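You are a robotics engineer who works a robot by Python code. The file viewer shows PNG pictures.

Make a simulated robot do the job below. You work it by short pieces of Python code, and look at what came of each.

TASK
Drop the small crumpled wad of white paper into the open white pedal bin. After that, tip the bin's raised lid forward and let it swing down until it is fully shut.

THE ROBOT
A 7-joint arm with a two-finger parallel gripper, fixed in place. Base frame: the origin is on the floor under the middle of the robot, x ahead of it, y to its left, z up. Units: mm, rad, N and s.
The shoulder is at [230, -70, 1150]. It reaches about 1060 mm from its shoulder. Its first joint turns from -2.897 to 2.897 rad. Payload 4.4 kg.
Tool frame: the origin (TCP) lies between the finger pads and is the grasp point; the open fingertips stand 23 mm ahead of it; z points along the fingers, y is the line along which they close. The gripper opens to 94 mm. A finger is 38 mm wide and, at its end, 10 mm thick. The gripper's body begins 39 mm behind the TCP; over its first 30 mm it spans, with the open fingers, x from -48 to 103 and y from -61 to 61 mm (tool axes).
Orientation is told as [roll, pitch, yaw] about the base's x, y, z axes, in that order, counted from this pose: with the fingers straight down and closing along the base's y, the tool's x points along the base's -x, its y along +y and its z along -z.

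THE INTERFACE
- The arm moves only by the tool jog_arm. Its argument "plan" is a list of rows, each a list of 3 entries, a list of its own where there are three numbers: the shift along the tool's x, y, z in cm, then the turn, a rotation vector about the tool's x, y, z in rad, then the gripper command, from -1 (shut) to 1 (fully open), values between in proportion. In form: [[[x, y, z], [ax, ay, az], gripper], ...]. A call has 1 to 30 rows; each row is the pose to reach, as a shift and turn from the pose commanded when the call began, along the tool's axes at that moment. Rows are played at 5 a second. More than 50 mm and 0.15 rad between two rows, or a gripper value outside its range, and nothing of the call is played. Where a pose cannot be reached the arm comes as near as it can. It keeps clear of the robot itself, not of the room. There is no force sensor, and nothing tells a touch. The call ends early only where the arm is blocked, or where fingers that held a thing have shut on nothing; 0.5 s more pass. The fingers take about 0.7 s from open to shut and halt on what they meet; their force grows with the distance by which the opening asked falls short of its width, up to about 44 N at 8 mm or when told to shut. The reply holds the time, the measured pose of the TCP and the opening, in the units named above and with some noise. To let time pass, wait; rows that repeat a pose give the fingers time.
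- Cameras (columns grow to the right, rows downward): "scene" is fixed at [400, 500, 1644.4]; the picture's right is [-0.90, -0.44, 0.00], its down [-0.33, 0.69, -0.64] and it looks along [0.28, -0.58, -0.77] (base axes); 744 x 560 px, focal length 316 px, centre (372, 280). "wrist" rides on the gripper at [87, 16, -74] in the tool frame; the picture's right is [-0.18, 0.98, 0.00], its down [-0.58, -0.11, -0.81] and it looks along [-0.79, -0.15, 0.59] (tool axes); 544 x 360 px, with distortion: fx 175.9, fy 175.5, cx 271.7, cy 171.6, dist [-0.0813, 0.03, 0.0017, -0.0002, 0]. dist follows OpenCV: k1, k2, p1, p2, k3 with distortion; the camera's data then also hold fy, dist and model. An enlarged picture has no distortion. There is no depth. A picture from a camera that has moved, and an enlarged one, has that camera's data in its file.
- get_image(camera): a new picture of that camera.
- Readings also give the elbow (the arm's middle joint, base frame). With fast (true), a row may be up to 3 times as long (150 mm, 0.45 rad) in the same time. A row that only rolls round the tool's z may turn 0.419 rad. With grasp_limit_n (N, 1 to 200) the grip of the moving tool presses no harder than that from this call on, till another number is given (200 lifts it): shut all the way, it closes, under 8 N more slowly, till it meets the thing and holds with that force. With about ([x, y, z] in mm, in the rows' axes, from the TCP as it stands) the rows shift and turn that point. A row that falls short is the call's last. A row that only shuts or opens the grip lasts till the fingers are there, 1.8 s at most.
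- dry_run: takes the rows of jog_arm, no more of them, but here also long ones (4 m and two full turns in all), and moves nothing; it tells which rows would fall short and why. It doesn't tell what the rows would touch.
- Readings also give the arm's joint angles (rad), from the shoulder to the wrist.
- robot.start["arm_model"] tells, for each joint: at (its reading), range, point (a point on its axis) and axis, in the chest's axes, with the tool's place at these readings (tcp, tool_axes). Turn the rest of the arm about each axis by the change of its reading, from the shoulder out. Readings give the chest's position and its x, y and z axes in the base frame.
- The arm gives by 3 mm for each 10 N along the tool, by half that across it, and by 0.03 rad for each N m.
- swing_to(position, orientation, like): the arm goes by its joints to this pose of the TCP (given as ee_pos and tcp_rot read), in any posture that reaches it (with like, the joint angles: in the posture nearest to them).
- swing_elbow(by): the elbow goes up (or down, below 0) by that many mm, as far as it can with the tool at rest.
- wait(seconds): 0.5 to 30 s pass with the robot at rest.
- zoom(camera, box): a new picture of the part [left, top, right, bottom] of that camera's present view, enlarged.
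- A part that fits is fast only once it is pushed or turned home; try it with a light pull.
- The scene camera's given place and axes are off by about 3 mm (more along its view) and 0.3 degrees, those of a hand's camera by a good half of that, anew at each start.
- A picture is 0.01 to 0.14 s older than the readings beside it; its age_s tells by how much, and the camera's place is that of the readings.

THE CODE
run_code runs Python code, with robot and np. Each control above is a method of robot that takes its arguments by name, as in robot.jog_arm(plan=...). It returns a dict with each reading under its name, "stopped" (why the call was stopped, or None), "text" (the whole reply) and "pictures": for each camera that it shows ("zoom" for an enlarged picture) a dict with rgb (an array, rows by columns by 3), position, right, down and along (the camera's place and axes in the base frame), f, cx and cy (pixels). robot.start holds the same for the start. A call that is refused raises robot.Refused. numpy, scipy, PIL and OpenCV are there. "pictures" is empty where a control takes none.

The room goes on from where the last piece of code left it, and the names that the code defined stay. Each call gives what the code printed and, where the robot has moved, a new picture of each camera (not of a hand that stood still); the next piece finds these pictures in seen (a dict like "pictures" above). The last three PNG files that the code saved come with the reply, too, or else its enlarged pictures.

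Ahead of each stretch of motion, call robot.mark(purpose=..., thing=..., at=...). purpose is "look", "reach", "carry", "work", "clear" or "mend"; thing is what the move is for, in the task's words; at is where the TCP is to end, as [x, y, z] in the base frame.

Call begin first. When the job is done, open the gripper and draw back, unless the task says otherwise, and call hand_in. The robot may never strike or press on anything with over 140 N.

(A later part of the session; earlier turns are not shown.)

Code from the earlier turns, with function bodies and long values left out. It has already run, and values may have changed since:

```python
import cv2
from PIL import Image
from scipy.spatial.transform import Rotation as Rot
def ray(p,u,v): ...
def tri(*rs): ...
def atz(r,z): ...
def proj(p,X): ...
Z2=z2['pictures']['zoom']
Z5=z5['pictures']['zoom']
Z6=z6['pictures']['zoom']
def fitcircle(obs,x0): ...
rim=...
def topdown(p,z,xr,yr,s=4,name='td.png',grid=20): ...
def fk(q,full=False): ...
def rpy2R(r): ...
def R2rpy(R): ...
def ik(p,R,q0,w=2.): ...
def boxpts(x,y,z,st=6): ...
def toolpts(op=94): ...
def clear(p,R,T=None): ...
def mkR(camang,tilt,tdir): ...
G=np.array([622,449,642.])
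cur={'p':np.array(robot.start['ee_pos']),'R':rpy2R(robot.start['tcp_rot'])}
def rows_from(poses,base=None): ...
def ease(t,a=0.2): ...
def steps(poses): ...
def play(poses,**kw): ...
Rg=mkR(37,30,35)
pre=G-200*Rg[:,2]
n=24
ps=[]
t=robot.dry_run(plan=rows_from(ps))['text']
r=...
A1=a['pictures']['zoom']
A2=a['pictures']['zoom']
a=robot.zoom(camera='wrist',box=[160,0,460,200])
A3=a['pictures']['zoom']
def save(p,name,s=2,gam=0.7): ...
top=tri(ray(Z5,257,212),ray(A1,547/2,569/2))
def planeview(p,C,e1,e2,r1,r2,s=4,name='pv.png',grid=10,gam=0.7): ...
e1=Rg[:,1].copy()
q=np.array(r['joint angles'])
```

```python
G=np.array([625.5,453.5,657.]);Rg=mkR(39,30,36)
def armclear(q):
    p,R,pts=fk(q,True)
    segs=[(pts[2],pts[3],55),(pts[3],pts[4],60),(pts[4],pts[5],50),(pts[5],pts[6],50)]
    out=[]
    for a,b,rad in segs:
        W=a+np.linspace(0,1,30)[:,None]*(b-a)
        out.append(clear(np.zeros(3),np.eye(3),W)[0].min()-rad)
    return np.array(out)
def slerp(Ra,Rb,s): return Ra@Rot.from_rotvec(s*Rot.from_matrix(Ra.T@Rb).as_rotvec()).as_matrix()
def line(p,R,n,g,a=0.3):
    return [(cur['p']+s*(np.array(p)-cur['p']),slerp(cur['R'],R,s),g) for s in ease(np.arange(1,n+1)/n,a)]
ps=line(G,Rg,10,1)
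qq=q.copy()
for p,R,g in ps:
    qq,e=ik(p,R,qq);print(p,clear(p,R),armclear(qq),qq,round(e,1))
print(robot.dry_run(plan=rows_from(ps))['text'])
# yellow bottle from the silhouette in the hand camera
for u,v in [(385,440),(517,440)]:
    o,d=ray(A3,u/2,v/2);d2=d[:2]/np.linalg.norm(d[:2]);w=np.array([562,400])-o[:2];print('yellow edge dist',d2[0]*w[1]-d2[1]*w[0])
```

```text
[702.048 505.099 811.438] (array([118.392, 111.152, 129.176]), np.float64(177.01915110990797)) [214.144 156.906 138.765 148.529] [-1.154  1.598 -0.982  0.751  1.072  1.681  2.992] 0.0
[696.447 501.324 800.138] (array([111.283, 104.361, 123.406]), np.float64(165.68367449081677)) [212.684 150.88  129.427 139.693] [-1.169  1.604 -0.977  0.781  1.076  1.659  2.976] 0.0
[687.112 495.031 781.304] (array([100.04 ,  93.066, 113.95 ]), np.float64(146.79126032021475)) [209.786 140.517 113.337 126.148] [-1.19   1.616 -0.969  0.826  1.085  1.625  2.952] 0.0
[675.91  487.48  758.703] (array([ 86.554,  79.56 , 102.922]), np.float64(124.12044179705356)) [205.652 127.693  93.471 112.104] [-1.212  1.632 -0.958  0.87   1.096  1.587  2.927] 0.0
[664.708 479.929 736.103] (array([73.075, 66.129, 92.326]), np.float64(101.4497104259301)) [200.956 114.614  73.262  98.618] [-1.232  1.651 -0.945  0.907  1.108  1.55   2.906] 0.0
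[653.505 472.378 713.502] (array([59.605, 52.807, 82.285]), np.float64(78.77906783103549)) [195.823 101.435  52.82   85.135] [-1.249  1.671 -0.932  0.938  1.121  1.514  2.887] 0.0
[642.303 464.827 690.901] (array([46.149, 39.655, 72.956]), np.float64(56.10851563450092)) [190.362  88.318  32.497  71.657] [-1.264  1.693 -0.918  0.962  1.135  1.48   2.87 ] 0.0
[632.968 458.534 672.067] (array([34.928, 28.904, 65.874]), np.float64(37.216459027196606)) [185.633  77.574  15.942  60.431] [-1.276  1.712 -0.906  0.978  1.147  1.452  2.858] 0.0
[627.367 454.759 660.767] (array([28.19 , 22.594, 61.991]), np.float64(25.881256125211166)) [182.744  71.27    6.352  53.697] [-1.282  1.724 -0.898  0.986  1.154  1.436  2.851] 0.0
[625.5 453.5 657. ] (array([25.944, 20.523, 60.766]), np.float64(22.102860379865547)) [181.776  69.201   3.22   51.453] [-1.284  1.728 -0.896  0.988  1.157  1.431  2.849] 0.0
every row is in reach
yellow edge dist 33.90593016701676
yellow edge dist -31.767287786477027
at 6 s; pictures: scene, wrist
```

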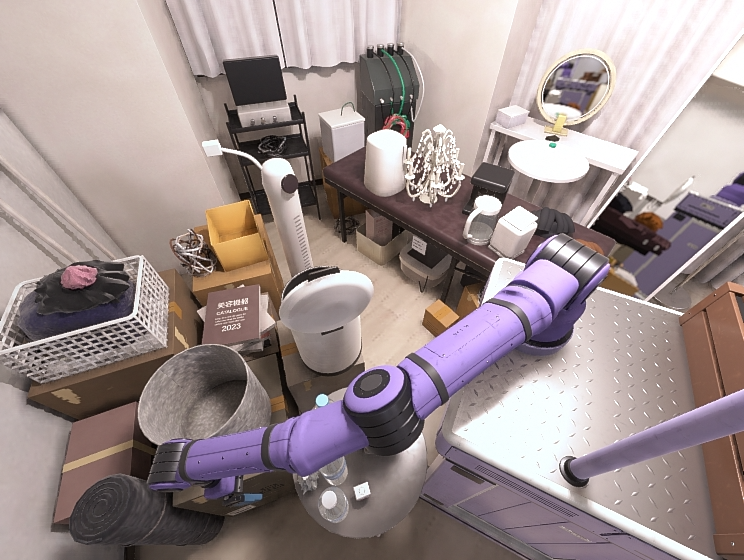

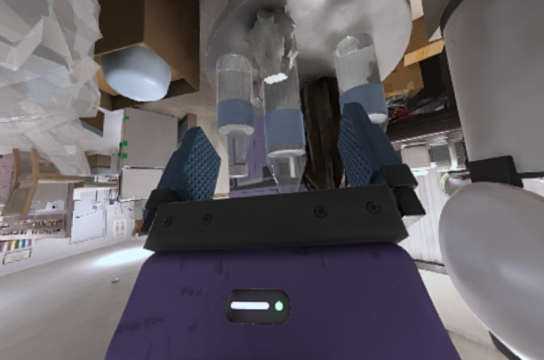

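```python
a=robot.zoom(camera='scene',box=[130,350,440,540]);B1=a['pictures']['zoom']
p_,R_,pts=fk(q,True)
im=B1['rgb'].copy()
for s in np.linspace(0,1,6):
    X=pts[4]+s*(pts[5]-pts[4]);d=X-B1['position'];nn=np.cross(d,pts[5]-pts[4]);nn/=np.linalg.norm(nn)
    for k in (-50,-30,0,30,50):
        u,v=proj(B1,X+k*nn)[0];cv2.circle(im,(int(u),int(v)),2,(0,255,0),-1)
Image.fromarray(im).save('fa.png')
BOT=[(562,400,34,790),(516,473,31,765),(641,299,32,775),(562,400,26,820),(562,400,18,855),(517,473,17,812),(641,299,17,825)]
print(armclear(qq),clear(G,Rg))
for q3 in (-0.3,-0.6,-0.9,-1.1):
    q0=qq.copy();q0[2]=q3;q0[4]=-q3*1.25;q0[0]=-0.87+q3*0.5
    x,e=ik(G,Rg,q0);print(x,e,armclear(x),fk(x,True)[2][3])
```

```text
[196.129  80.968  19.266  52.453] (array([26.944, 21.523, 60.766, 34.944, 42.944, 34.534, 75.766]), np.float64(22.102860379865547))
[-1.123  1.594 -0.488  0.988  0.714  1.242  2.992] 0.01767128459449671 [214.156 107.158  37.716  52.449] [ 450.17   340.493 1101.241]
[-1.176  1.627 -0.611  0.988  0.851  1.292  2.94 ] 0.0035833345063509565 [208.879  99.482  32.802  52.455] [ 431.285  348.416 1088.708]
[-1.282  1.725 -0.889  0.988  1.15   1.428  2.851] 0.0004701193144439077 [196.408  81.377  19.589  52.452] [ 392.092  358.181 1051.376]
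[-1.335  1.803 -1.068  0.988  1.336  1.527  2.817] 0.0024385728090594826 [188.692  69.885   9.735  52.451] [ 371.234  357.849 1022.113]
at 6 s; pictures: fa.png
```

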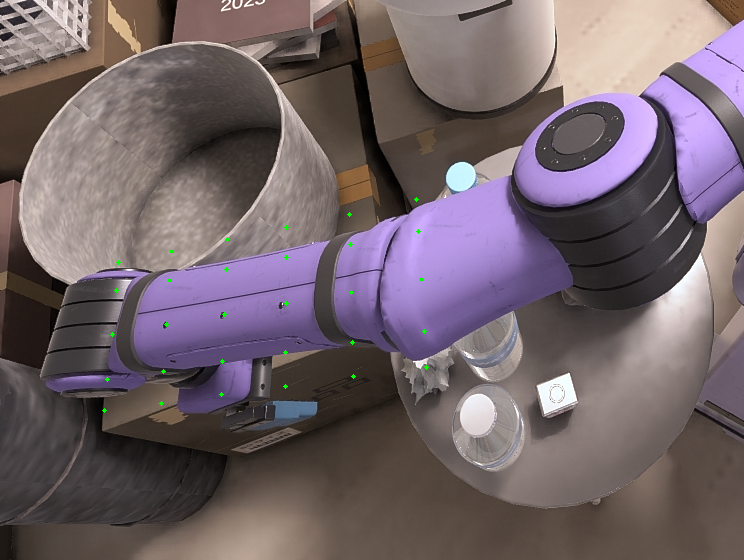

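```python
r=play(line(G-50*Rg[:,2],Rg,7,1))
q=np.array(r['joint angles']);print(armclear(q))
a=robot.zoom(camera='wrist',box=[150,10,420,210]);A4=a['pictures']['zoom'];save(A4,'a4.png')
planeview(A4,np.array([620,449,0.]),np.array([Rg[0,1],Rg[1,1],0]),np.array([0,0,1.]),(-90,90),(560,760))
print('G lateral',(G-[620,449,657])@Rg[:,1],'now',(np.array(r['ee_pos'])-[620,449,657])@Rg[:,1])
```

```text
t: 7.7
ee_pos: [644.8, 469.8, 702.9]
tcp_rot: [-0.025, -0.523, -2.455]
opening: 94.1
joint angles: [-1.244, 1.651, -0.86, 0.962, 1.058, 1.463, 2.885]
elbow: [410.0, 360.6, 1085.6]
joints allow a turn about the tool's z of: [0.175, -6.283]
chest position: [230.7, 1.2, 1149.9]
chest axes: [[1.0, 0.0, -0.0013], [0.0, 1.0, -0.0009], [0.0013, 0.0009, 1.0]]
cmd [645.725 468.195 700.301] [-0.03  -0.523 -2.453] stopped None
[214.195 113.371  62.699  77.978]
G lateral -0.08563999180820192 now -1.9850047988590842
at 8 s; pictures: scene, wrist, a4.png, pv.png
```

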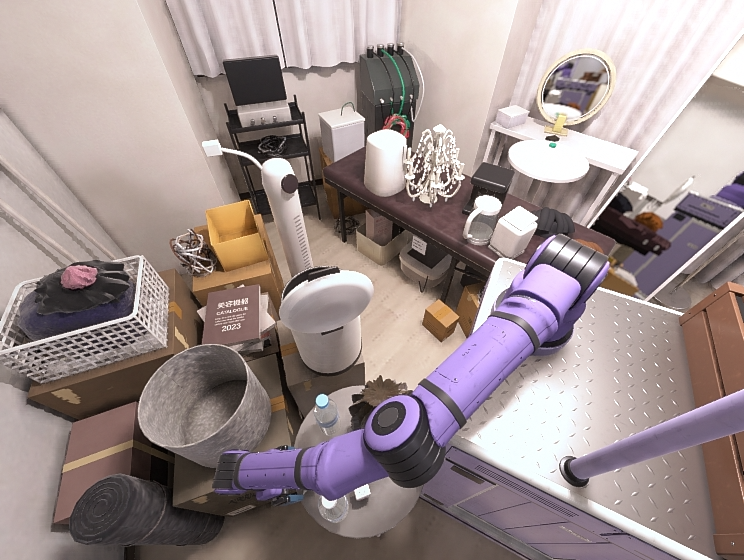

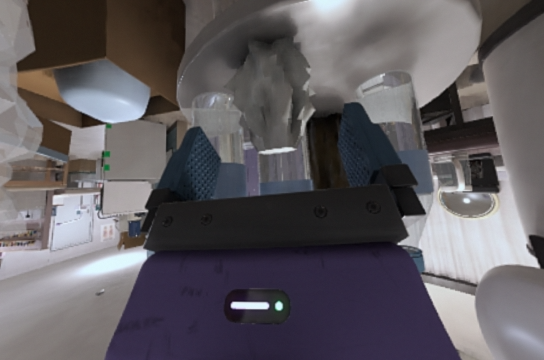

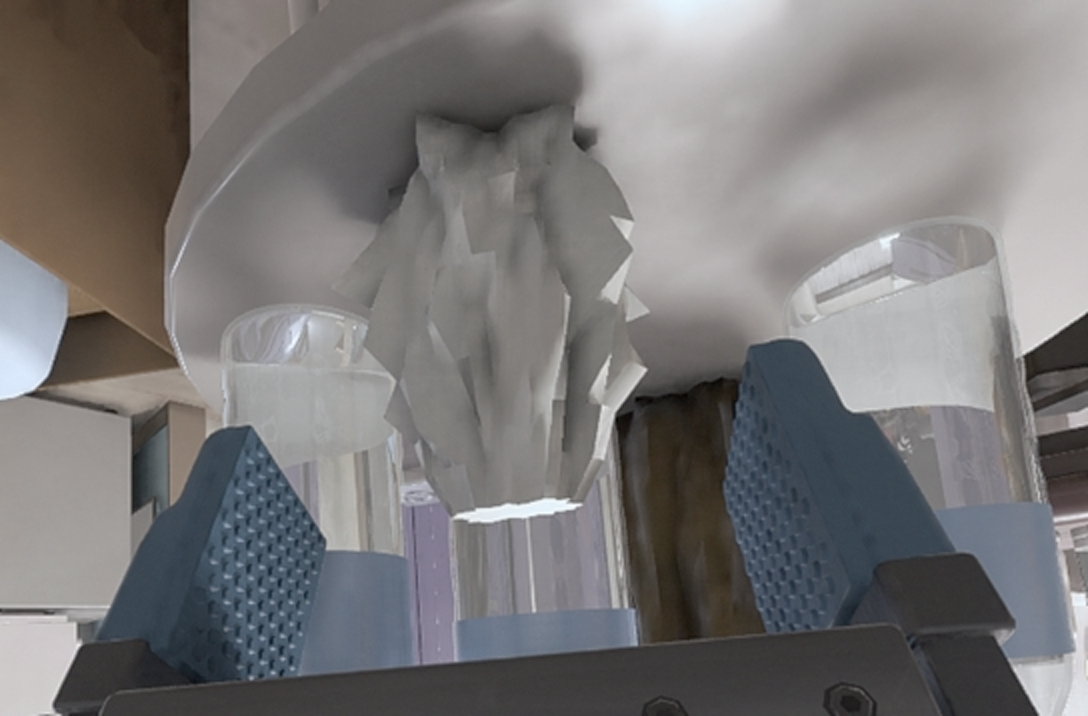

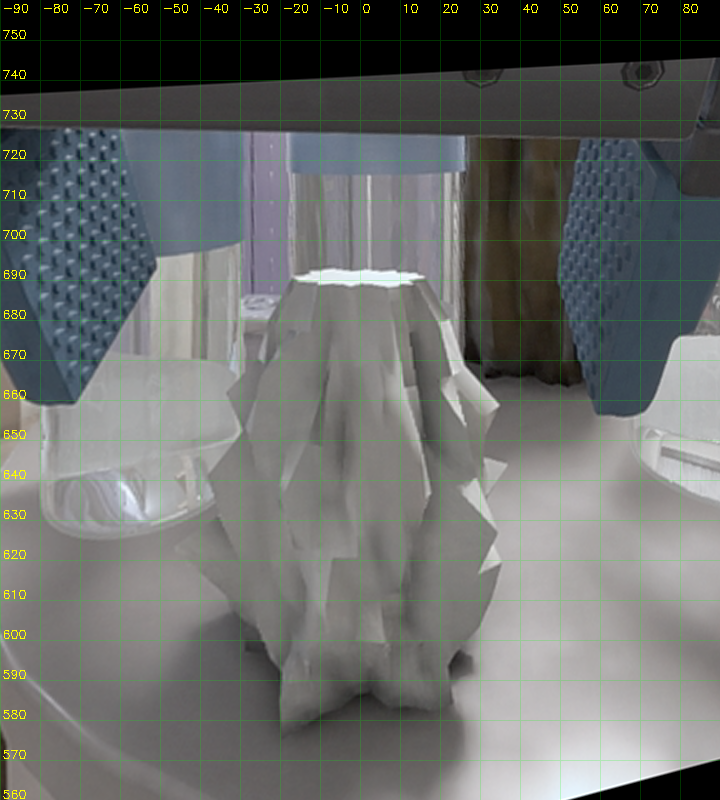

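```python
G2=G+[0,0,-2]
r=play(line(G2,Rg,5,1)+[(G2,Rg,-1)],grasp_limit_n=15)
a=robot.zoom(camera='wrist',box=[150,30,420,230]);A5=a['pictures']['zoom'];save(A5,'a5.png')
```

```text
t: 12.0
ee_pos: [623.5, 457.1, 657.3]
tcp_rot: [-0.029, -0.525, -2.454]
opening: 63.4
joint angles: [-1.267, 1.702, -0.833, 0.99, 1.091, 1.398, 2.869]
elbow: [398.2, 355.9, 1060.4]
joints allow a turn about the tool's z of: [0.175, -6.283]
chest position: [230.6, 1.2, 1149.9]
chest axes: [[1.0, 0.0, -0.0012], [0.0, 1.0, -0.0009], [0.0012, 0.0009, 1.0]]
cmd [625.5 453.5 655. ] [-0.03  -0.523 -2.453] stopped None
at 12 s; pictures: scene, wrist, a5.png
```

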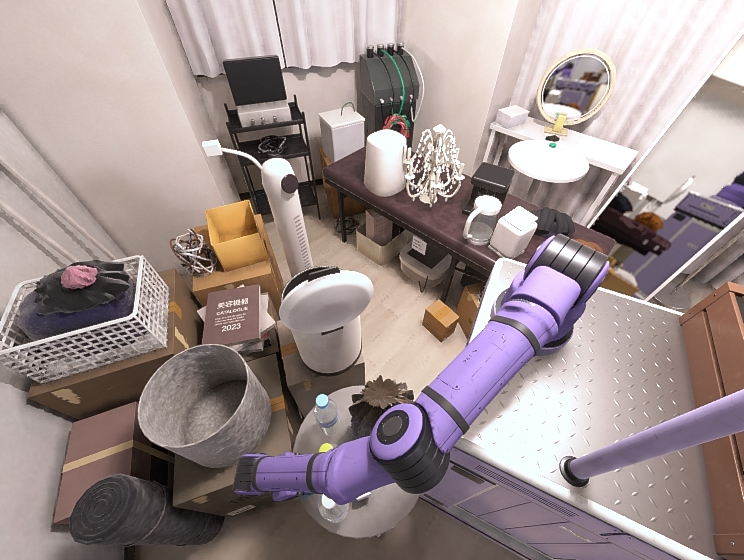

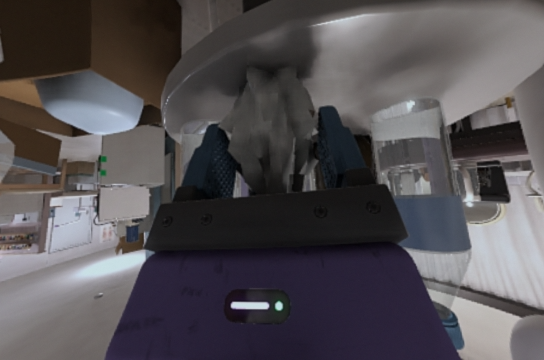

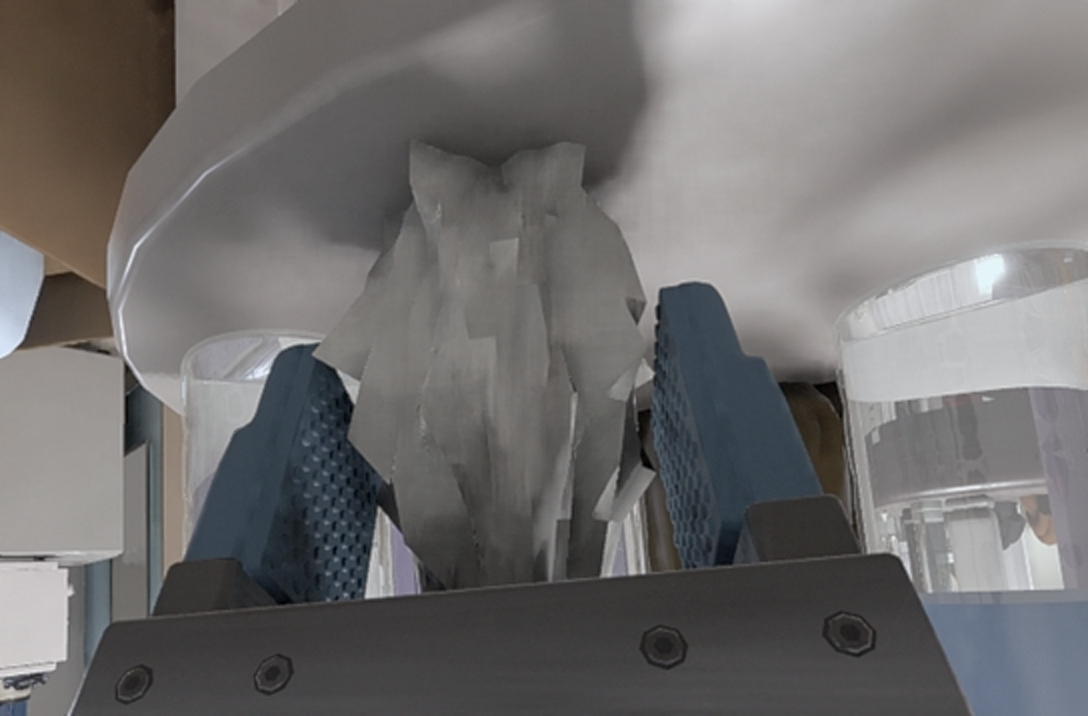

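```python
from scipy.interpolate import CubicSpline
q=np.array(r['joint angles'])
def spline(wps,n,g,a=0.2):
    P=np.array([cur['p']]+[w[0] for w in wps],float);Rs=[cur['R']]+[w[1] for w in wps]
    d=np.r_[0,np.cumsum(np.linalg.norm(np.diff(P,axis=0),axis=1))]
    cs=CubicSpline(d,P,bc_type='natural')
    out=[]
    for i,s in enumerate(ease(np.arange(1,n+1)/n,a)*d[-1]):
        k=min(np.searchsorted(d,s,side='right')-1,len(d)-2)
        out.append((cs(s),slerp(Rs[k],Rs[k+1],(s-d[k])/(d[k+1]-d[k])),g(s/d[-1]) if callable(g) else g))
    return out
LC=np.array([700,130,982.]);LN=np.array([0.707,-0.707,0])
def lidclear(W):
    D=W-LC;h=D@LN;rr=np.linalg.norm(D-h[:,None]*LN,axis=1)
    return np.hypot(np.maximum(abs(h)-22,0),np.maximum(rr-135,0)).min()
def armlid(q):
    pts=fk(q,True)[2]
    return min(lidclear(a+np.linspace(0,1,30)[:,None]*(b-a))-55 for a,b in zip(pts[2:6],pts[3:7]))
TW=np.vstack([toolpts(64),boxpts((-35,60),(-40,40),(-30,70))])
Rv=mkR(45,0,36)
ps=spline([((655,475,745),Rg),((700,465,930),mkR(42,18,36)),((765,330,1110),mkR(45,5,36)),((805,170,1150),Rv),((817,45,1100),Rv),((815,18,1010),Rv)],25,-1,0.15)
print(steps(ps));qq=q.copy()
for p,R,g in ps:
    qq,e=ik(p,R,qq);print(p.round(),round(clear(p,R,TW)[0].min()),armclear(qq).min().round(),round(lidclear(p+TW@R.T)),round(armlid(qq)),qq.round(2),round(e,1))
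print(robot.dry_run(plan=rows_from(ps))['text'])
```

```text
(np.float64(47.043638744481925), 0.049061994104474864)
[627. 455. 660.] -14 25.0 244 236 [-1.26  1.7  -0.84  0.98  1.09  1.4   2.87] 0.0
[633. 459. 676.] -7 38.0 242 235 [-1.26  1.68 -0.84  0.98  1.08  1.42  2.87] 0.0
[642. 466. 703.] 4 60.0 240 234 [-1.25  1.65 -0.86  0.98  1.06  1.45  2.87] 0.0
[654. 474. 740.] 19 91.0 231 232 [-1.25  1.6  -0.88  0.98  1.04  1.5   2.88] 0.0
[665. 480. 782.] 33 113.0 221 231 [-1.26  1.54 -0.9   1.03  1.03  1.5   2.85] 0.0
[675. 481. 824.] 44 129.0 210 224 [-1.28  1.48 -0.93  1.08  1.02  1.49  2.81] 0.0
[685. 478. 867.] 58 151.0 197 214 [-1.29  1.41 -0.96  1.14  1.01  1.47  2.77] 0.0
[695. 471. 909.] 72 178.0 182 203 [-1.31  1.34 -0.99  1.2   1.    1.46  2.72] 0.0
[705. 458. 950.] 84 208.0 166 191 [-1.32  1.28 -1.02  1.26  0.98  1.45  2.67] 0.0
[717. 441. 989.] 109 240.0 148 178 [-1.33  1.22 -1.06  1.31  0.96  1.43  2.62] 0.0
[ 729.  418. 1025.] 140 273.0 130 164 [-1.33  1.16 -1.09  1.37  0.94  1.42  2.56] 0.0
[ 741.  392. 1058.] 173 305.0 102 152 [-1.32  1.1  -1.12  1.42  0.93  1.4   2.5 ] 0.0
[ 754.  361. 1088.] 206 337.0 71 140 [-1.32  1.05 -1.15  1.47  0.91  1.37  2.43] 0.0
[ 766.  327. 1112.] 227 361.0 39 130 [-1.3   1.   -1.18  1.52  0.9   1.34  2.36] 0.0
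[ 778.  290. 1130.] 246 381.0 17 123 [-1.27  0.96 -1.2   1.56  0.89  1.33  2.29] 0.0
[ 789.  250. 1143.] 264 398.0 9 118 [-1.24  0.93 -1.22  1.61  0.88  1.3   2.22] 0.0
[ 798.  208. 1150.] 282 412.0 0 112 [-1.2   0.9  -1.23  1.65  0.87  1.27  2.14] 0.0
[ 806.  162. 1150.] 299 424.0 0 104 [-1.16  0.88 -1.24  1.7   0.88  1.23  2.06] 0.0
[ 812.  116. 1142.] 313 434.0 27 101 [-1.1   0.87 -1.23  1.74  0.88  1.21  1.97] 0.0
[ 815.   75. 1126.] 322 437.0 54 100 [-1.03  0.87 -1.22  1.78  0.89  1.17  1.89] 0.0
[ 817.   44. 1099.] 321 430.0 64 96 [-0.97  0.89 -1.19  1.81  0.92  1.12  1.81] 0.0
[ 817.   28. 1064.] 309 412.0 72 88 [-0.93  0.92 -1.14  1.84  0.97  1.07  1.75] 0.0
[ 816.   22. 1034.] 298 394.0 76 84 [-0.9   0.95 -1.1   1.86  1.01  1.03  1.71] 0.0
[ 815.   19. 1016.] 291 382.0 77 83 [-0.89  0.97 -1.08  1.87  1.04  1.    1.69] 0.0
[ 815.   18. 1010.] 289 378.0 77 79 [-0.88  0.98 -1.07  1.87  1.05  1.    1.68] 0.0
every row is in reach
at 12 s; pictures: scene, wrist
```

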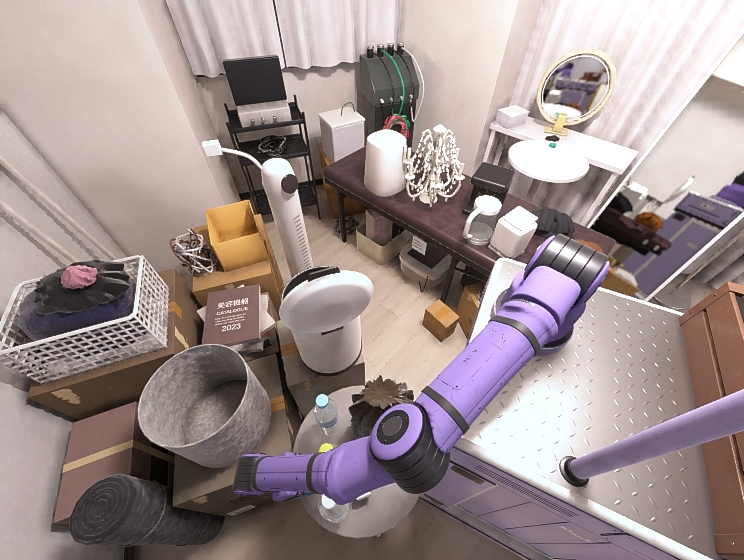

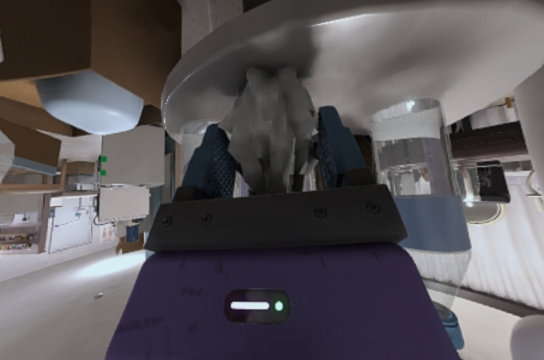

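```python
ps=spline([((655,475,745),Rg),((700,465,940),mkR(42,18,36)),((775,330,1150),mkR(45,5,36)),((818,165,1200),Rv),((824,40,1135),Rv),((816,17,1040),Rv)],27,-1,0.15)
print(steps(ps),[round(lidclear(p+TW@R.T)) for p,R,g in ps])
t=robot.dry_run(plan=rows_from(ps))['text'];print(t)
if 'every row' in t and steps(ps)[0]<50:
    robot.mark(purpose='carry',thing='small crumpled wad of white paper',at=[812,20,890])
    r=play(ps);q=np.array(r['joint angles']);print(armlid(q))
    a=robot.zoom(camera='wrist',box=[60,0,500,280]);A6=a['pictures']['zoom'];save(A6,'a6.png')
    a=robot.zoom(camera='scene',box=[220,170,460,410]);B2=a['pictures']['zoom'];save(B2,'b2.png',1,1)
```

```text
(np.float64(45.24881708721676), 0.04576487118608452) [244, 243, 240, 233, 223, 212, 201, 188, 174, 161, 148, 127, 103, 78, 58, 50, 50, 45, 35, 27, 52, 77, 85, 79, 79, 79, 79]
every row is in reach
t: 18.0
ee_pos: [814.5, 18.3, 1040.9]
tcp_rot: [0.0, 0.002, -2.355]
opening: 54.1
joint angles: [-0.899, 0.925, -1.105, 1.866, 0.993, 1.025, 1.712]
elbow: [498.1, 206.6, 1413.5]
joints allow a turn about the tool's z of: [1.396, -6.283]
chest position: [232.1, 0.0, 1150.1]
chest axes: [[1.0, 0.0, -0.0014], [0.0, 1.0, -0.0002], [0.0014, 0.0002, 1.0]]
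cmd [ 816.   17. 1040.] [ 0.     0.    -2.356] stopped None
87.36961292812208
at 18 s; pictures: scene, wrist, a6.png, b2.png
```

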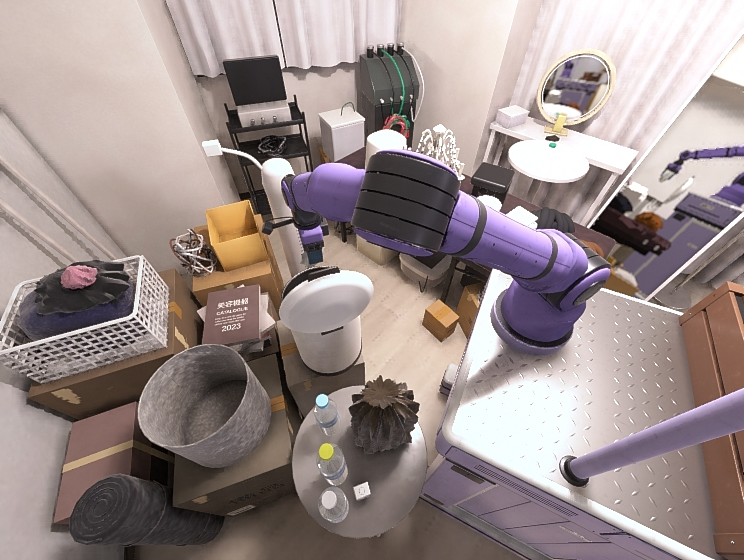

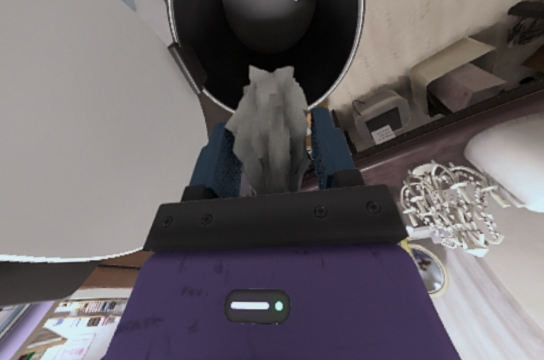

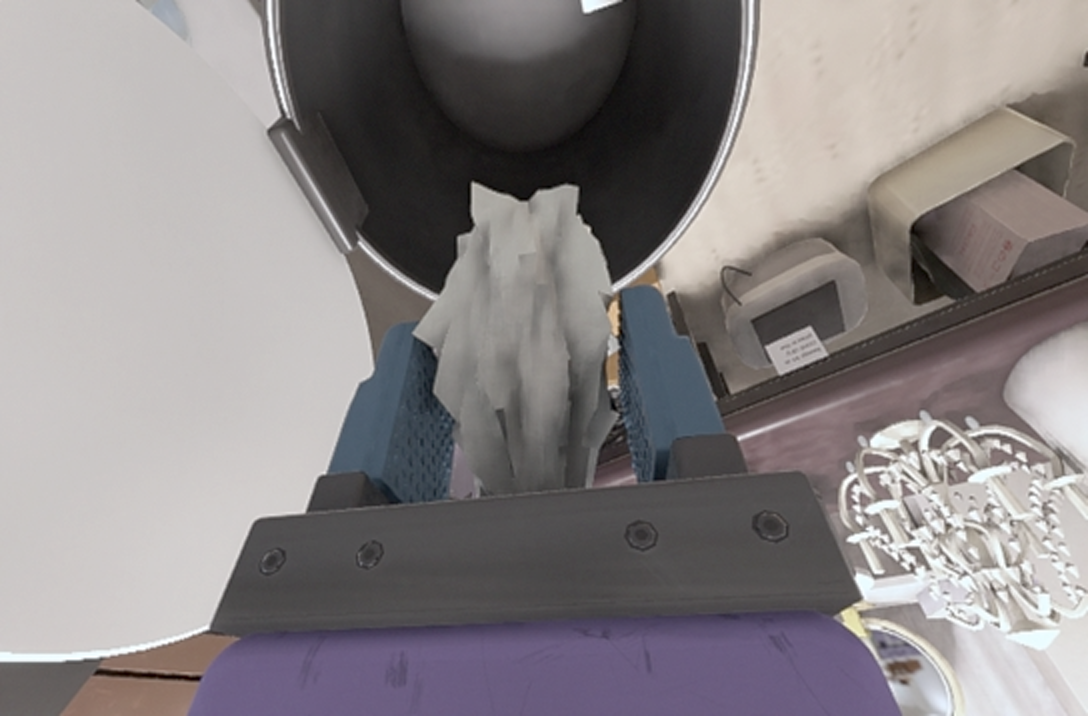

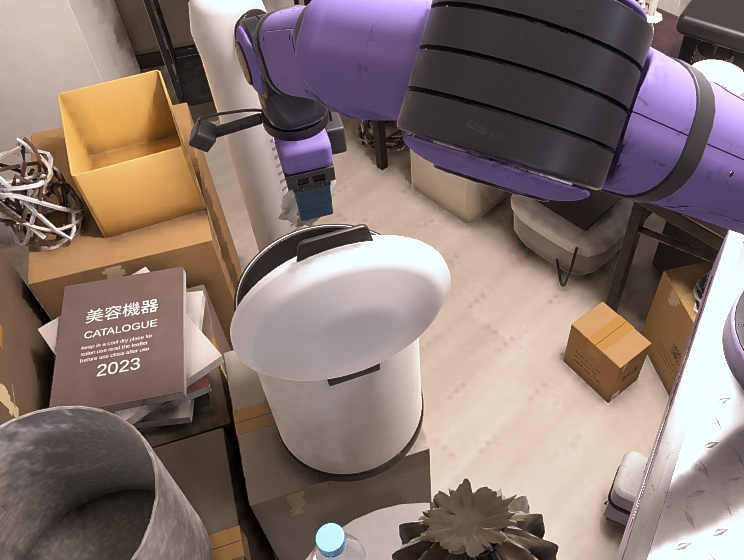

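```python
W2=seen['wrist']
rim2=[(A6,u/2,v/2) for u,v in [(266,20),(277,95),(390,275),(430,298),(640,277),(700,210),(742,110),(757,20)]]
print(fitcircle(rim+rim2,[808,25,850,120]))
print(fitcircle(rim[:9]+rim2,[808,25,850,120]))
print('hinge',tri(ray(A6,277/2,125/2),ray(Z2,341,322)),tri(ray(A6,350/2,250/2),ray(Z2,418,300)))
print([atz(ray(A6,u/2,v/2),860) for u,v in [(277,125),(350,250)]])
a=robot.zoom(camera='wrist',box=[0,0,260,340]);A7=a['pictures']['zoom'];save(A7,'a7.png',2,1)
qq=q.copy()
for z in (1000,970,950,930,910,890):
    qq,e=ik(np.array([812,12,z]),Rv,qq);print(z,armlid(qq)+20,qq)
```

```text
(array([812.083,  23.445, 844.919, 123.516]), array([-2.476, -0.772,  1.545,  3.569, -2.757, -3.795, -3.467, -2.762,
       -1.77 ,  1.305,  2.146,  3.498,  3.246,  3.15 ,  3.368, -0.077,
        0.49 , -0.381, -2.077, -0.225, -0.5  , -1.151, -0.106]))
(array([811.266,  24.041, 841.968, 123.758]), array([-2.078, -1.45 , -0.01 ,  1.489, -1.174, -1.134, -0.461, -0.45 ,
       -0.712, -0.024,  0.627,  0.461, -0.982,  1.919,  1.621,  0.761,
        1.597]))
hinge (array([742.033, 134.881, 839.883]), [0.8386098190851199, 0.838609819085057]) (array([693.761,  84.108, 839.404]), [4.459729425023552, 4.459729425023809])
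[array([751.959, 129.32 , 860.   ]), array([705.372,  79.346, 860.   ])]
1000 94.3369598270765 [-0.865  0.976 -1.049  1.881  1.054  0.971  1.666]
970 72.91058297783641 [-0.843  1.013 -1.008  1.883  1.1    0.935  1.638]
950 59.1842932515509 [-0.828  1.038 -0.98   1.882  1.131  0.912  1.62 ]
930 45.87072397875933 [-0.814  1.064 -0.953  1.879  1.162  0.89   1.602]
910 32.99278533443045 [-0.799  1.091 -0.927  1.873  1.192  0.868  1.585]
890 20.610080642132232 [-0.785  1.118 -0.901  1.866  1.222  0.848  1.568]
at 18 s; pictures: a7.png
```

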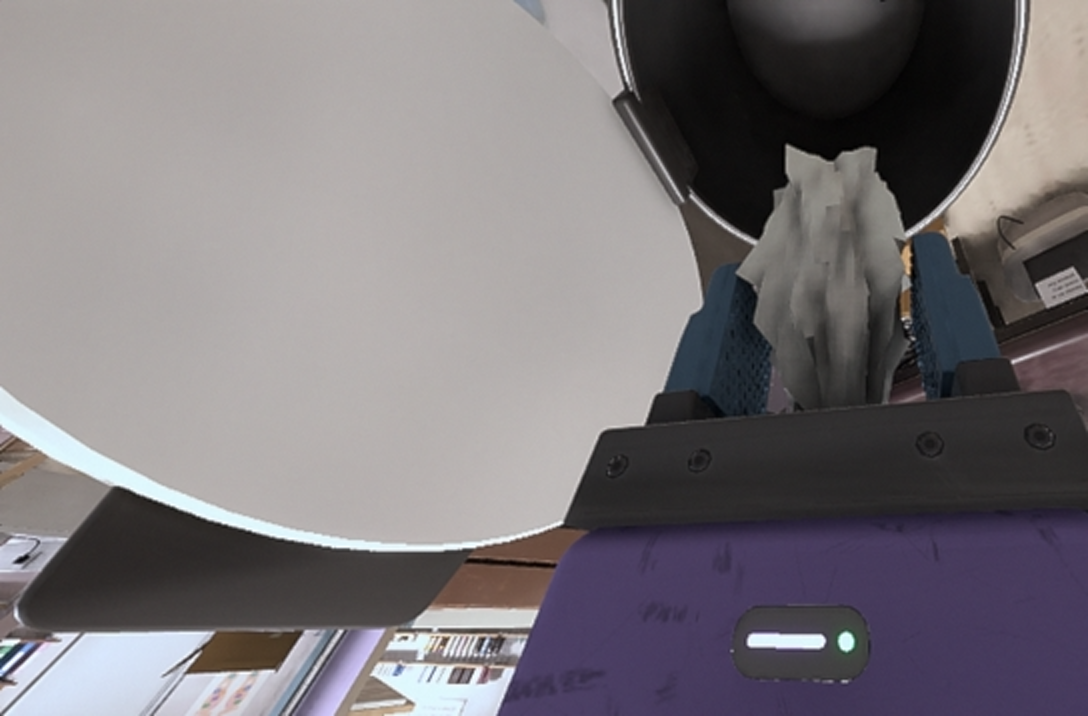

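```python
print('tab',tri(ray(A7,22/2,620/2),ray(Z2,299,118),ray(Z6,411,316)),tri(ray(A7,420/2,622/2),ray(Z2,396,92),ray(Z6,316,245)))
D=np.array([809,13,940.])
robot.mark(purpose='carry',thing='small crumpled wad of white paper',at=[float(x) for x in D])
r=play(line(D,Rv,5,-1)+[(D,Rv,-1),(D,Rv,1)]);q=np.array(r['joint angles']);print(armlid(q)+20)
a=robot.zoom(camera='wrist',box=[120,0,420,200]);A8=a['pictures']['zoom'];save(A8,'a8.png',2,0.55)
```

```text
tab (array([ 725.338,  148.5  , 1117.059]), [1.058546716930343, 2.2448715933676153, 1.6502195190298858]) (array([ 676.918,   97.78 , 1114.397]), [2.706859324349262, 6.94560714183398, 8.550588519574715])
t: 20.3
ee_pos: [806.3, 14.3, 942.3]
tcp_rot: [-0.001, 0.001, -2.355]
opening: 94.1
joint angles: [-0.827, 1.037, -0.963, 1.897, 1.145, 0.892, 1.607]
elbow: [534.7, 210.5, 1367.5]
joints allow a turn about the tool's z of: [1.396, -6.283]
chest position: [232.1, 0.0, 1150.1]
chest axes: [[1.0, 0.0, -0.0015], [0.0, 1.0, -0.0003], [0.0015, 0.0003, 1.0]]
cmd [809.  13. 940.] [ 0.     0.    -2.356] stopped None
52.63394806354768
at 20 s; pictures: scene, wrist, a8.png
```

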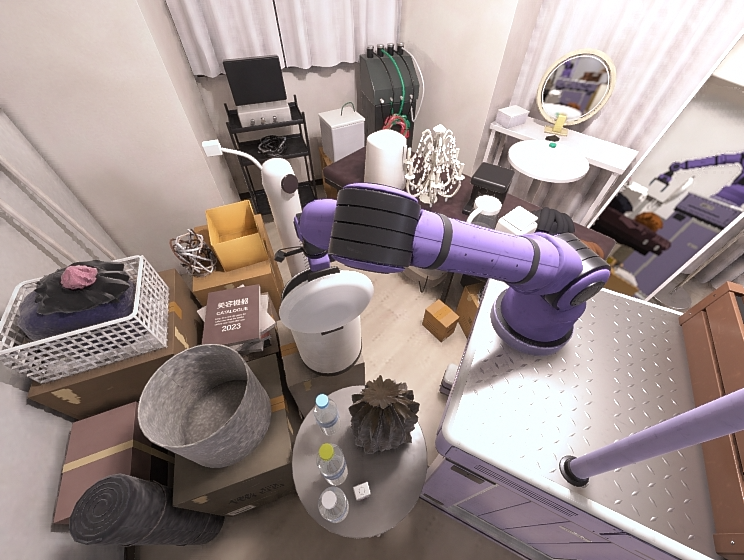

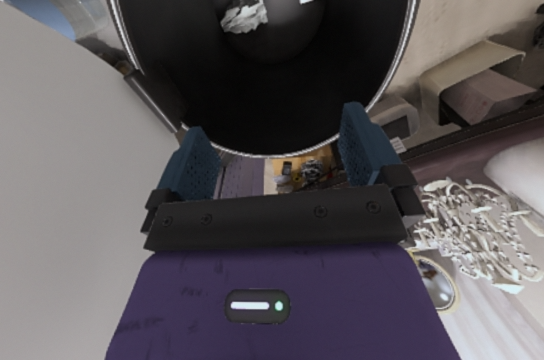

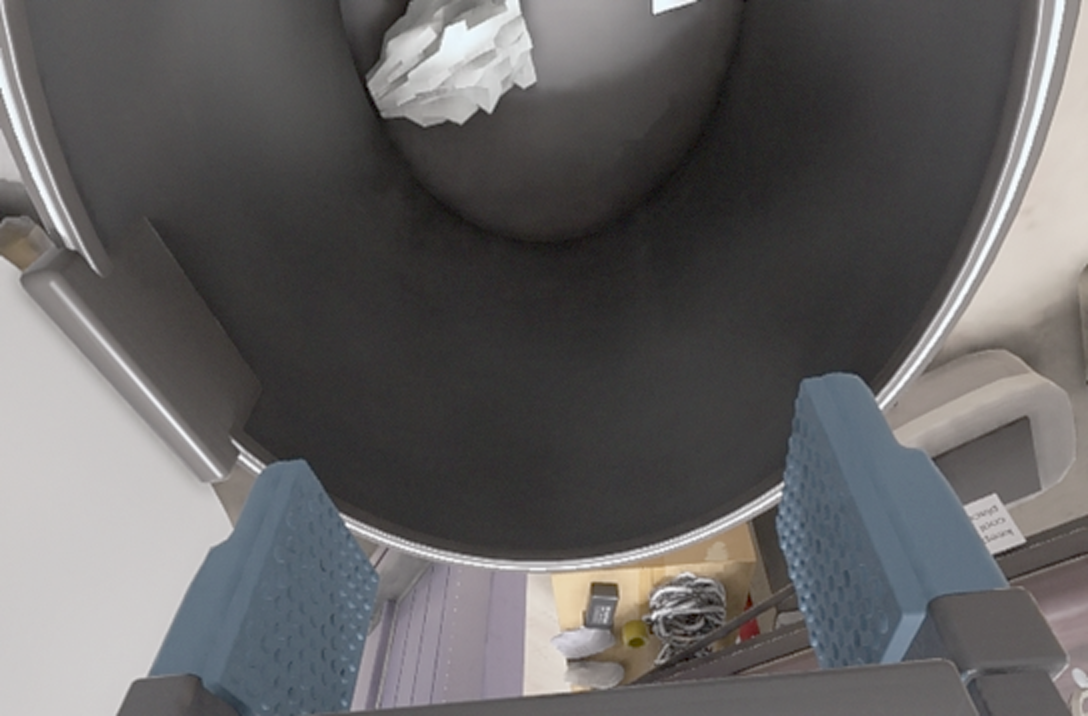

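```python
H=np.array([718,109.5,840.]);N=np.array([0.724,-0.69,0])
def LP(n_,z): return np.array([*(H+n_*N)[:2],z])
ps=spline([(LP(122,1070),Rv),(LP(70,1165),Rv),(LP(-15,1188),Rv),(LP(-82,1155),Rv),(LP(-92,1095),Rv)],15,lambda s:float(np.clip(1-3*s,-1,1)),0.2)
print(steps(ps),[round(lidclear(p+toolpts(47*(g+1))@R.T)) for p,R,g in ps])
t=robot.dry_run(plan=rows_from(ps))['text'];print(t)
if 'every row' in t and steps(ps)[0]<50:
    robot.mark(purpose='reach',thing="the bin's raised lid",at=[float(x) for x in ps[-1][0]])
    r=play(ps);q=np.array(r['joint angles'])
    a=robot.zoom(camera='wrist',box=[160,0,500,260]);A9=a['pictures']['zoom'];save(A9,'a9.png',2,0.8)
```

```text
(np.float64(41.435406554426926), 0.0) [77, 77, 76, 72, 65, 63, 69, 57, 49, 48, 37, 27, 29, 24, 17]
every row is in reach
t: 24.0
ee_pos: [649.4, 174.0, 1096.6]
tcp_rot: [0.004, 0.007, -2.36]
opening: 43.5
joint angles: [-1.499, 0.775, -1.307, 2.136, 0.934, 0.998, 2.023]
elbow: [293.8, 259.3, 1473.3]
joints allow a turn about the tool's z of: [1.222, -6.283]
chest position: [231.7, 0.3, 1150.1]
chest axes: [[1.0, 0.0001, -0.0011], [-0.0001, 1.0, -0.0005], [0.0011, 0.0005, 1.0]]
cmd [ 651.392  172.98  1095.   ] [ 0.     0.    -2.356] stopped None
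at 25 s; pictures: scene, wrist, a9.png
```

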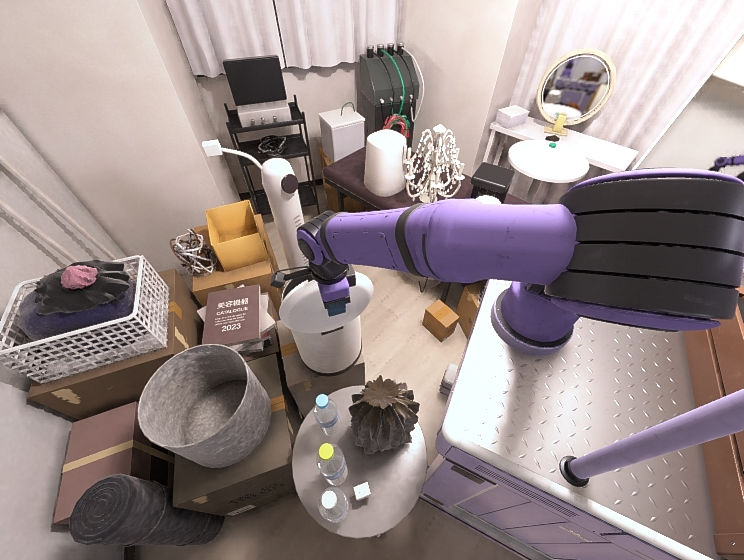

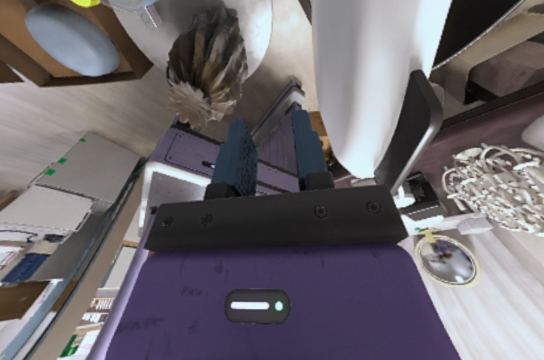

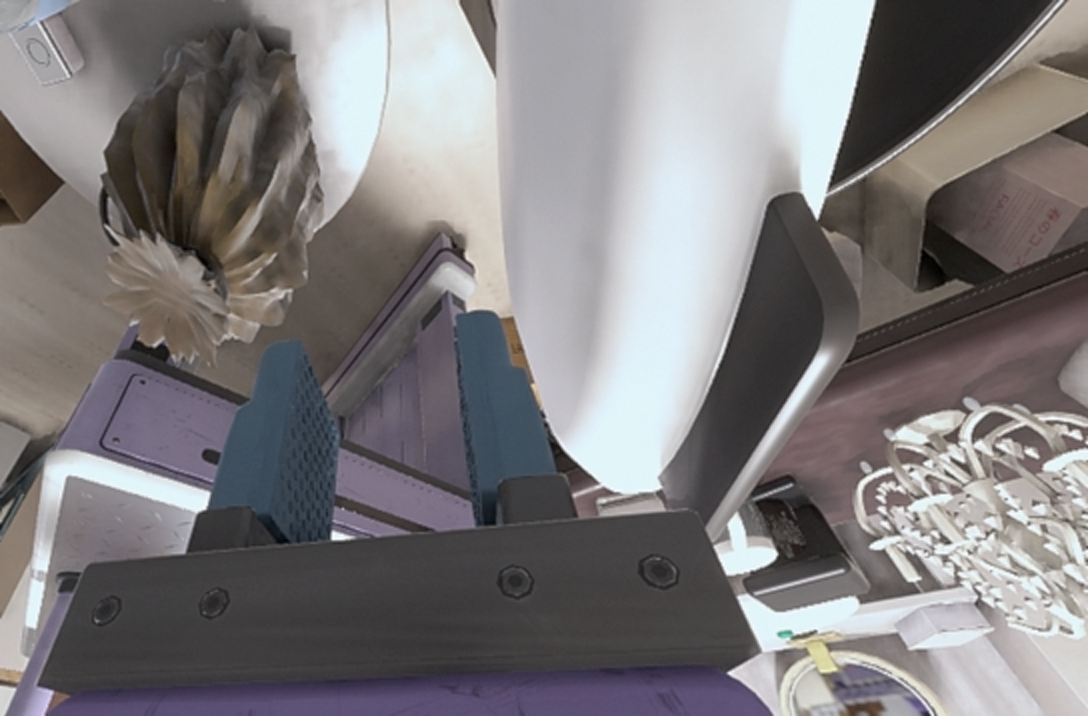

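```python
ps=spline([(LP(-50,1090),Rv),(LP(15,1088),Rv),(LP(80,1075),Rv)],12,-1,0.2)
t=robot.dry_run(plan=rows_from(ps))['text'];print(t,steps(ps))
robot.mark(purpose='work',thing="the bin's raised lid",at=[float(x) for x in ps[-1][0]])
r=play(ps)
a=robot.zoom(camera='scene',box=[250,240,410,400]);B3=a['pictures']['zoom']
```

```text
every row is in reach (np.float64(18.117371695106492), 0.0)
t: 29.3
ee_pos: [774.6, 55.5, 1076.4]
tcp_rot: [0.0, 0.001, -2.36]
opening: 0.0
joint angles: [-1.054, 0.864, -1.189, 1.944, 0.953, 1.045, 1.784]
elbow: [448.5, 227.3, 1439.7]
joints allow a turn about the tool's z of: [1.396, -6.283]
chest position: [232.0, 0.0, 1150.1]
chest axes: [[1.0, 0.0, -0.0014], [0.0, 1.0, -0.0003], [0.0014, 0.0003, 1.0]]
cmd [ 775.92   54.3  1075.  ] [ 0.     0.    -2.356] stopped None
at 30 s; pictures: scene, wrist, 048_zoom.png
```

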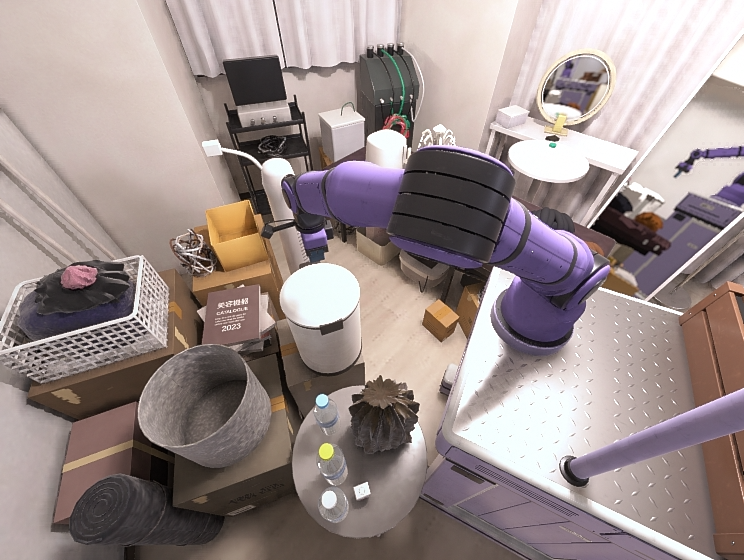

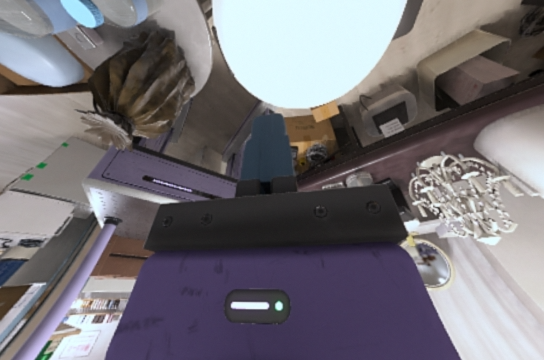

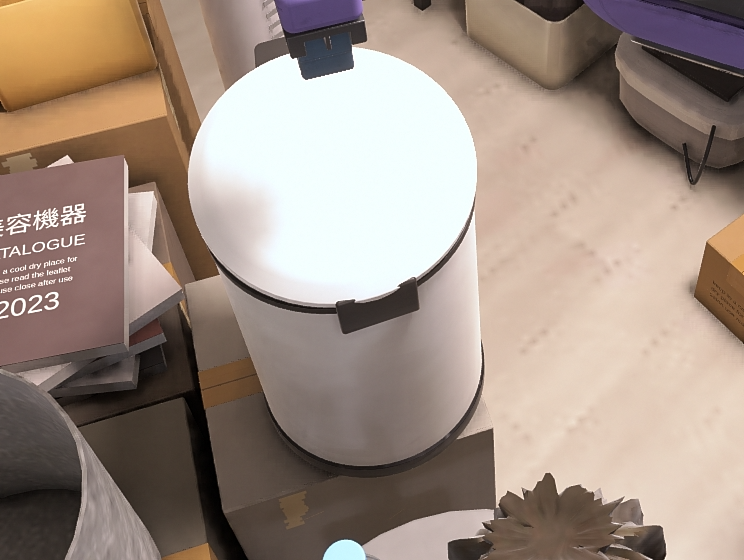

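```python
a=robot.zoom(camera='scene',box=[270,245,370,345]);B4=a['pictures']['zoom'];print(a['text'])
a=robot.zoom(camera='wrist',box=[330,0,470,92]);A10=a['pictures']['zoom']
# where the tab's corners would show for each remaining lid angle
ax=np.cross([0,0,1.],N);ax/=np.linalg.norm(ax)
for X in (np.array([725.3,148.5,1117]),np.array([676.9,97.8,1114.4])):
    for ang in (80,85,88,90,92,94,96):
        Y=H+Rot.from_rotvec(ax*np.radians(ang)).apply(X-H);print(ang,Y.round(),proj(B3,Y).round(),proj(B4,Y).round(),proj(A10,Y).round())
```

```text
5.60 times; it has an f, cx and cy of its own
80 [936. -52. 909.] [[262.  47.]] [[252.  48.]] [[ 519. -104.]]
85 [939. -55. 886.] [[265.  62.]] [[257.  70.]] [[ 480. -119.]]
88 [941. -57. 871.] [[267.  71.]] [[261.  85.]] [[ 455. -125.]]
90 [941. -58. 862.] [[269.  77.]] [[263.  95.]] [[ 438. -129.]]
92 [942. -58. 852.] [[270.  83.]] [[266. 105.]] [[ 420. -132.]]
94 [942. -58. 842.] [[272.  90.]] [[268. 116.]] [[ 402. -134.]]
96 [942. -58. 833.] [[274.  96.]] [[271. 126.]] [[ 384. -136.]]
80 [ 885. -101.  909.] [[336.  31.]] [[370.  22.]] [[363. 216.]]
85 [ 889. -104.  886.] [[337.  45.]] [[373.  44.]] [[343. 187.]]
88 [ 891. -106.  871.] [[339.  54.]] [[375.  59.]] [[329. 171.]]
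90 [ 891. -106.  862.] [[340.  60.]] [[376.  69.]] [[319. 162.]]
92 [ 892. -107.  852.] [[341.  67.]] [[378.  79.]] [[308. 153.]]
94 [ 892. -107.  842.] [[342.  73.]] [[380.  89.]] [[297. 145.]]
96 [ 892. -107.  833.] [[343.  80.]] [[382. 100.]] [[285. 137.]]
at 30 s; pictures: 050_zoom.png, 051_zoom.png
```

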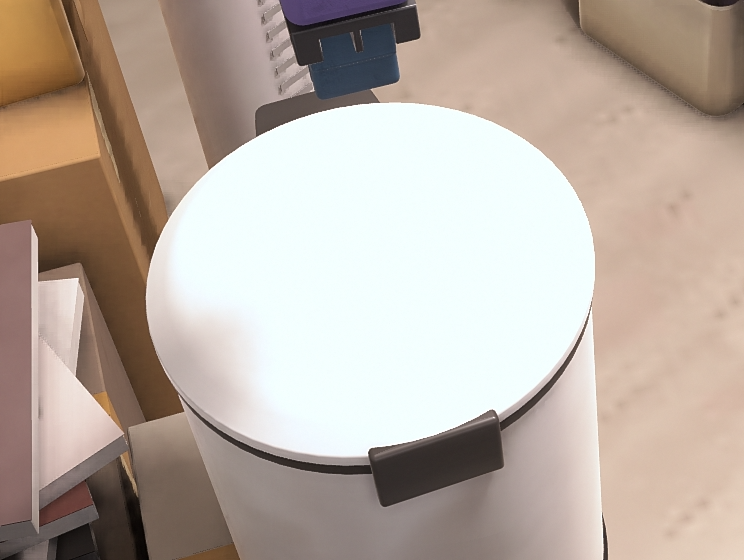

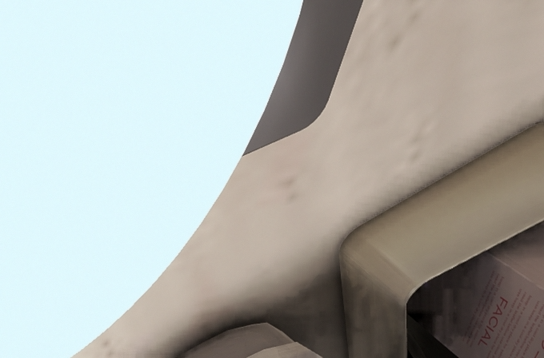

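```python
E=np.array([755,110,1170.])
robot.mark(purpose='clear',thing="the bin's lid",at=[float(x) for x in E])
r=play(line(E,Rv,5,1),grasp_limit_n=200)
a=robot.zoom(camera='scene',box=[270,245,370,345]);B5=a['pictures']['zoom']
a=robot.zoom(camera='wrist',box=[230,0,410,120]);A11=a['pictures']['zoom']
a=robot.zoom(camera='scene',box=[270,370,450,550]);B6=a['pictures']['zoom']
```

```text
t: 31.2
ee_pos: [753.9, 110.6, 1173.2]
tcp_rot: [0.002, -0.001, -2.36]
opening: 93.9
joint angles: [-1.246, 0.771, -1.342, 1.881, 0.817, 1.19, 1.972]
elbow: [375.0, 233.3, 1479.9]
joints allow a turn about the tool's z of: [1.222, -5.76]
chest position: [231.8, 0.1, 1150.1]
chest axes: [[1.0, -0.0001, -0.0012], [0.0001, 1.0, -0.0004], [0.0012, 0.0004, 1.0]]
cmd [ 755.  110. 1170.] [ 0.     0.    -2.356] stopped None
at 31 s; pictures: scene, wrist, 053_zoom.png, 054_zoom.png, 055_zoom.png
```

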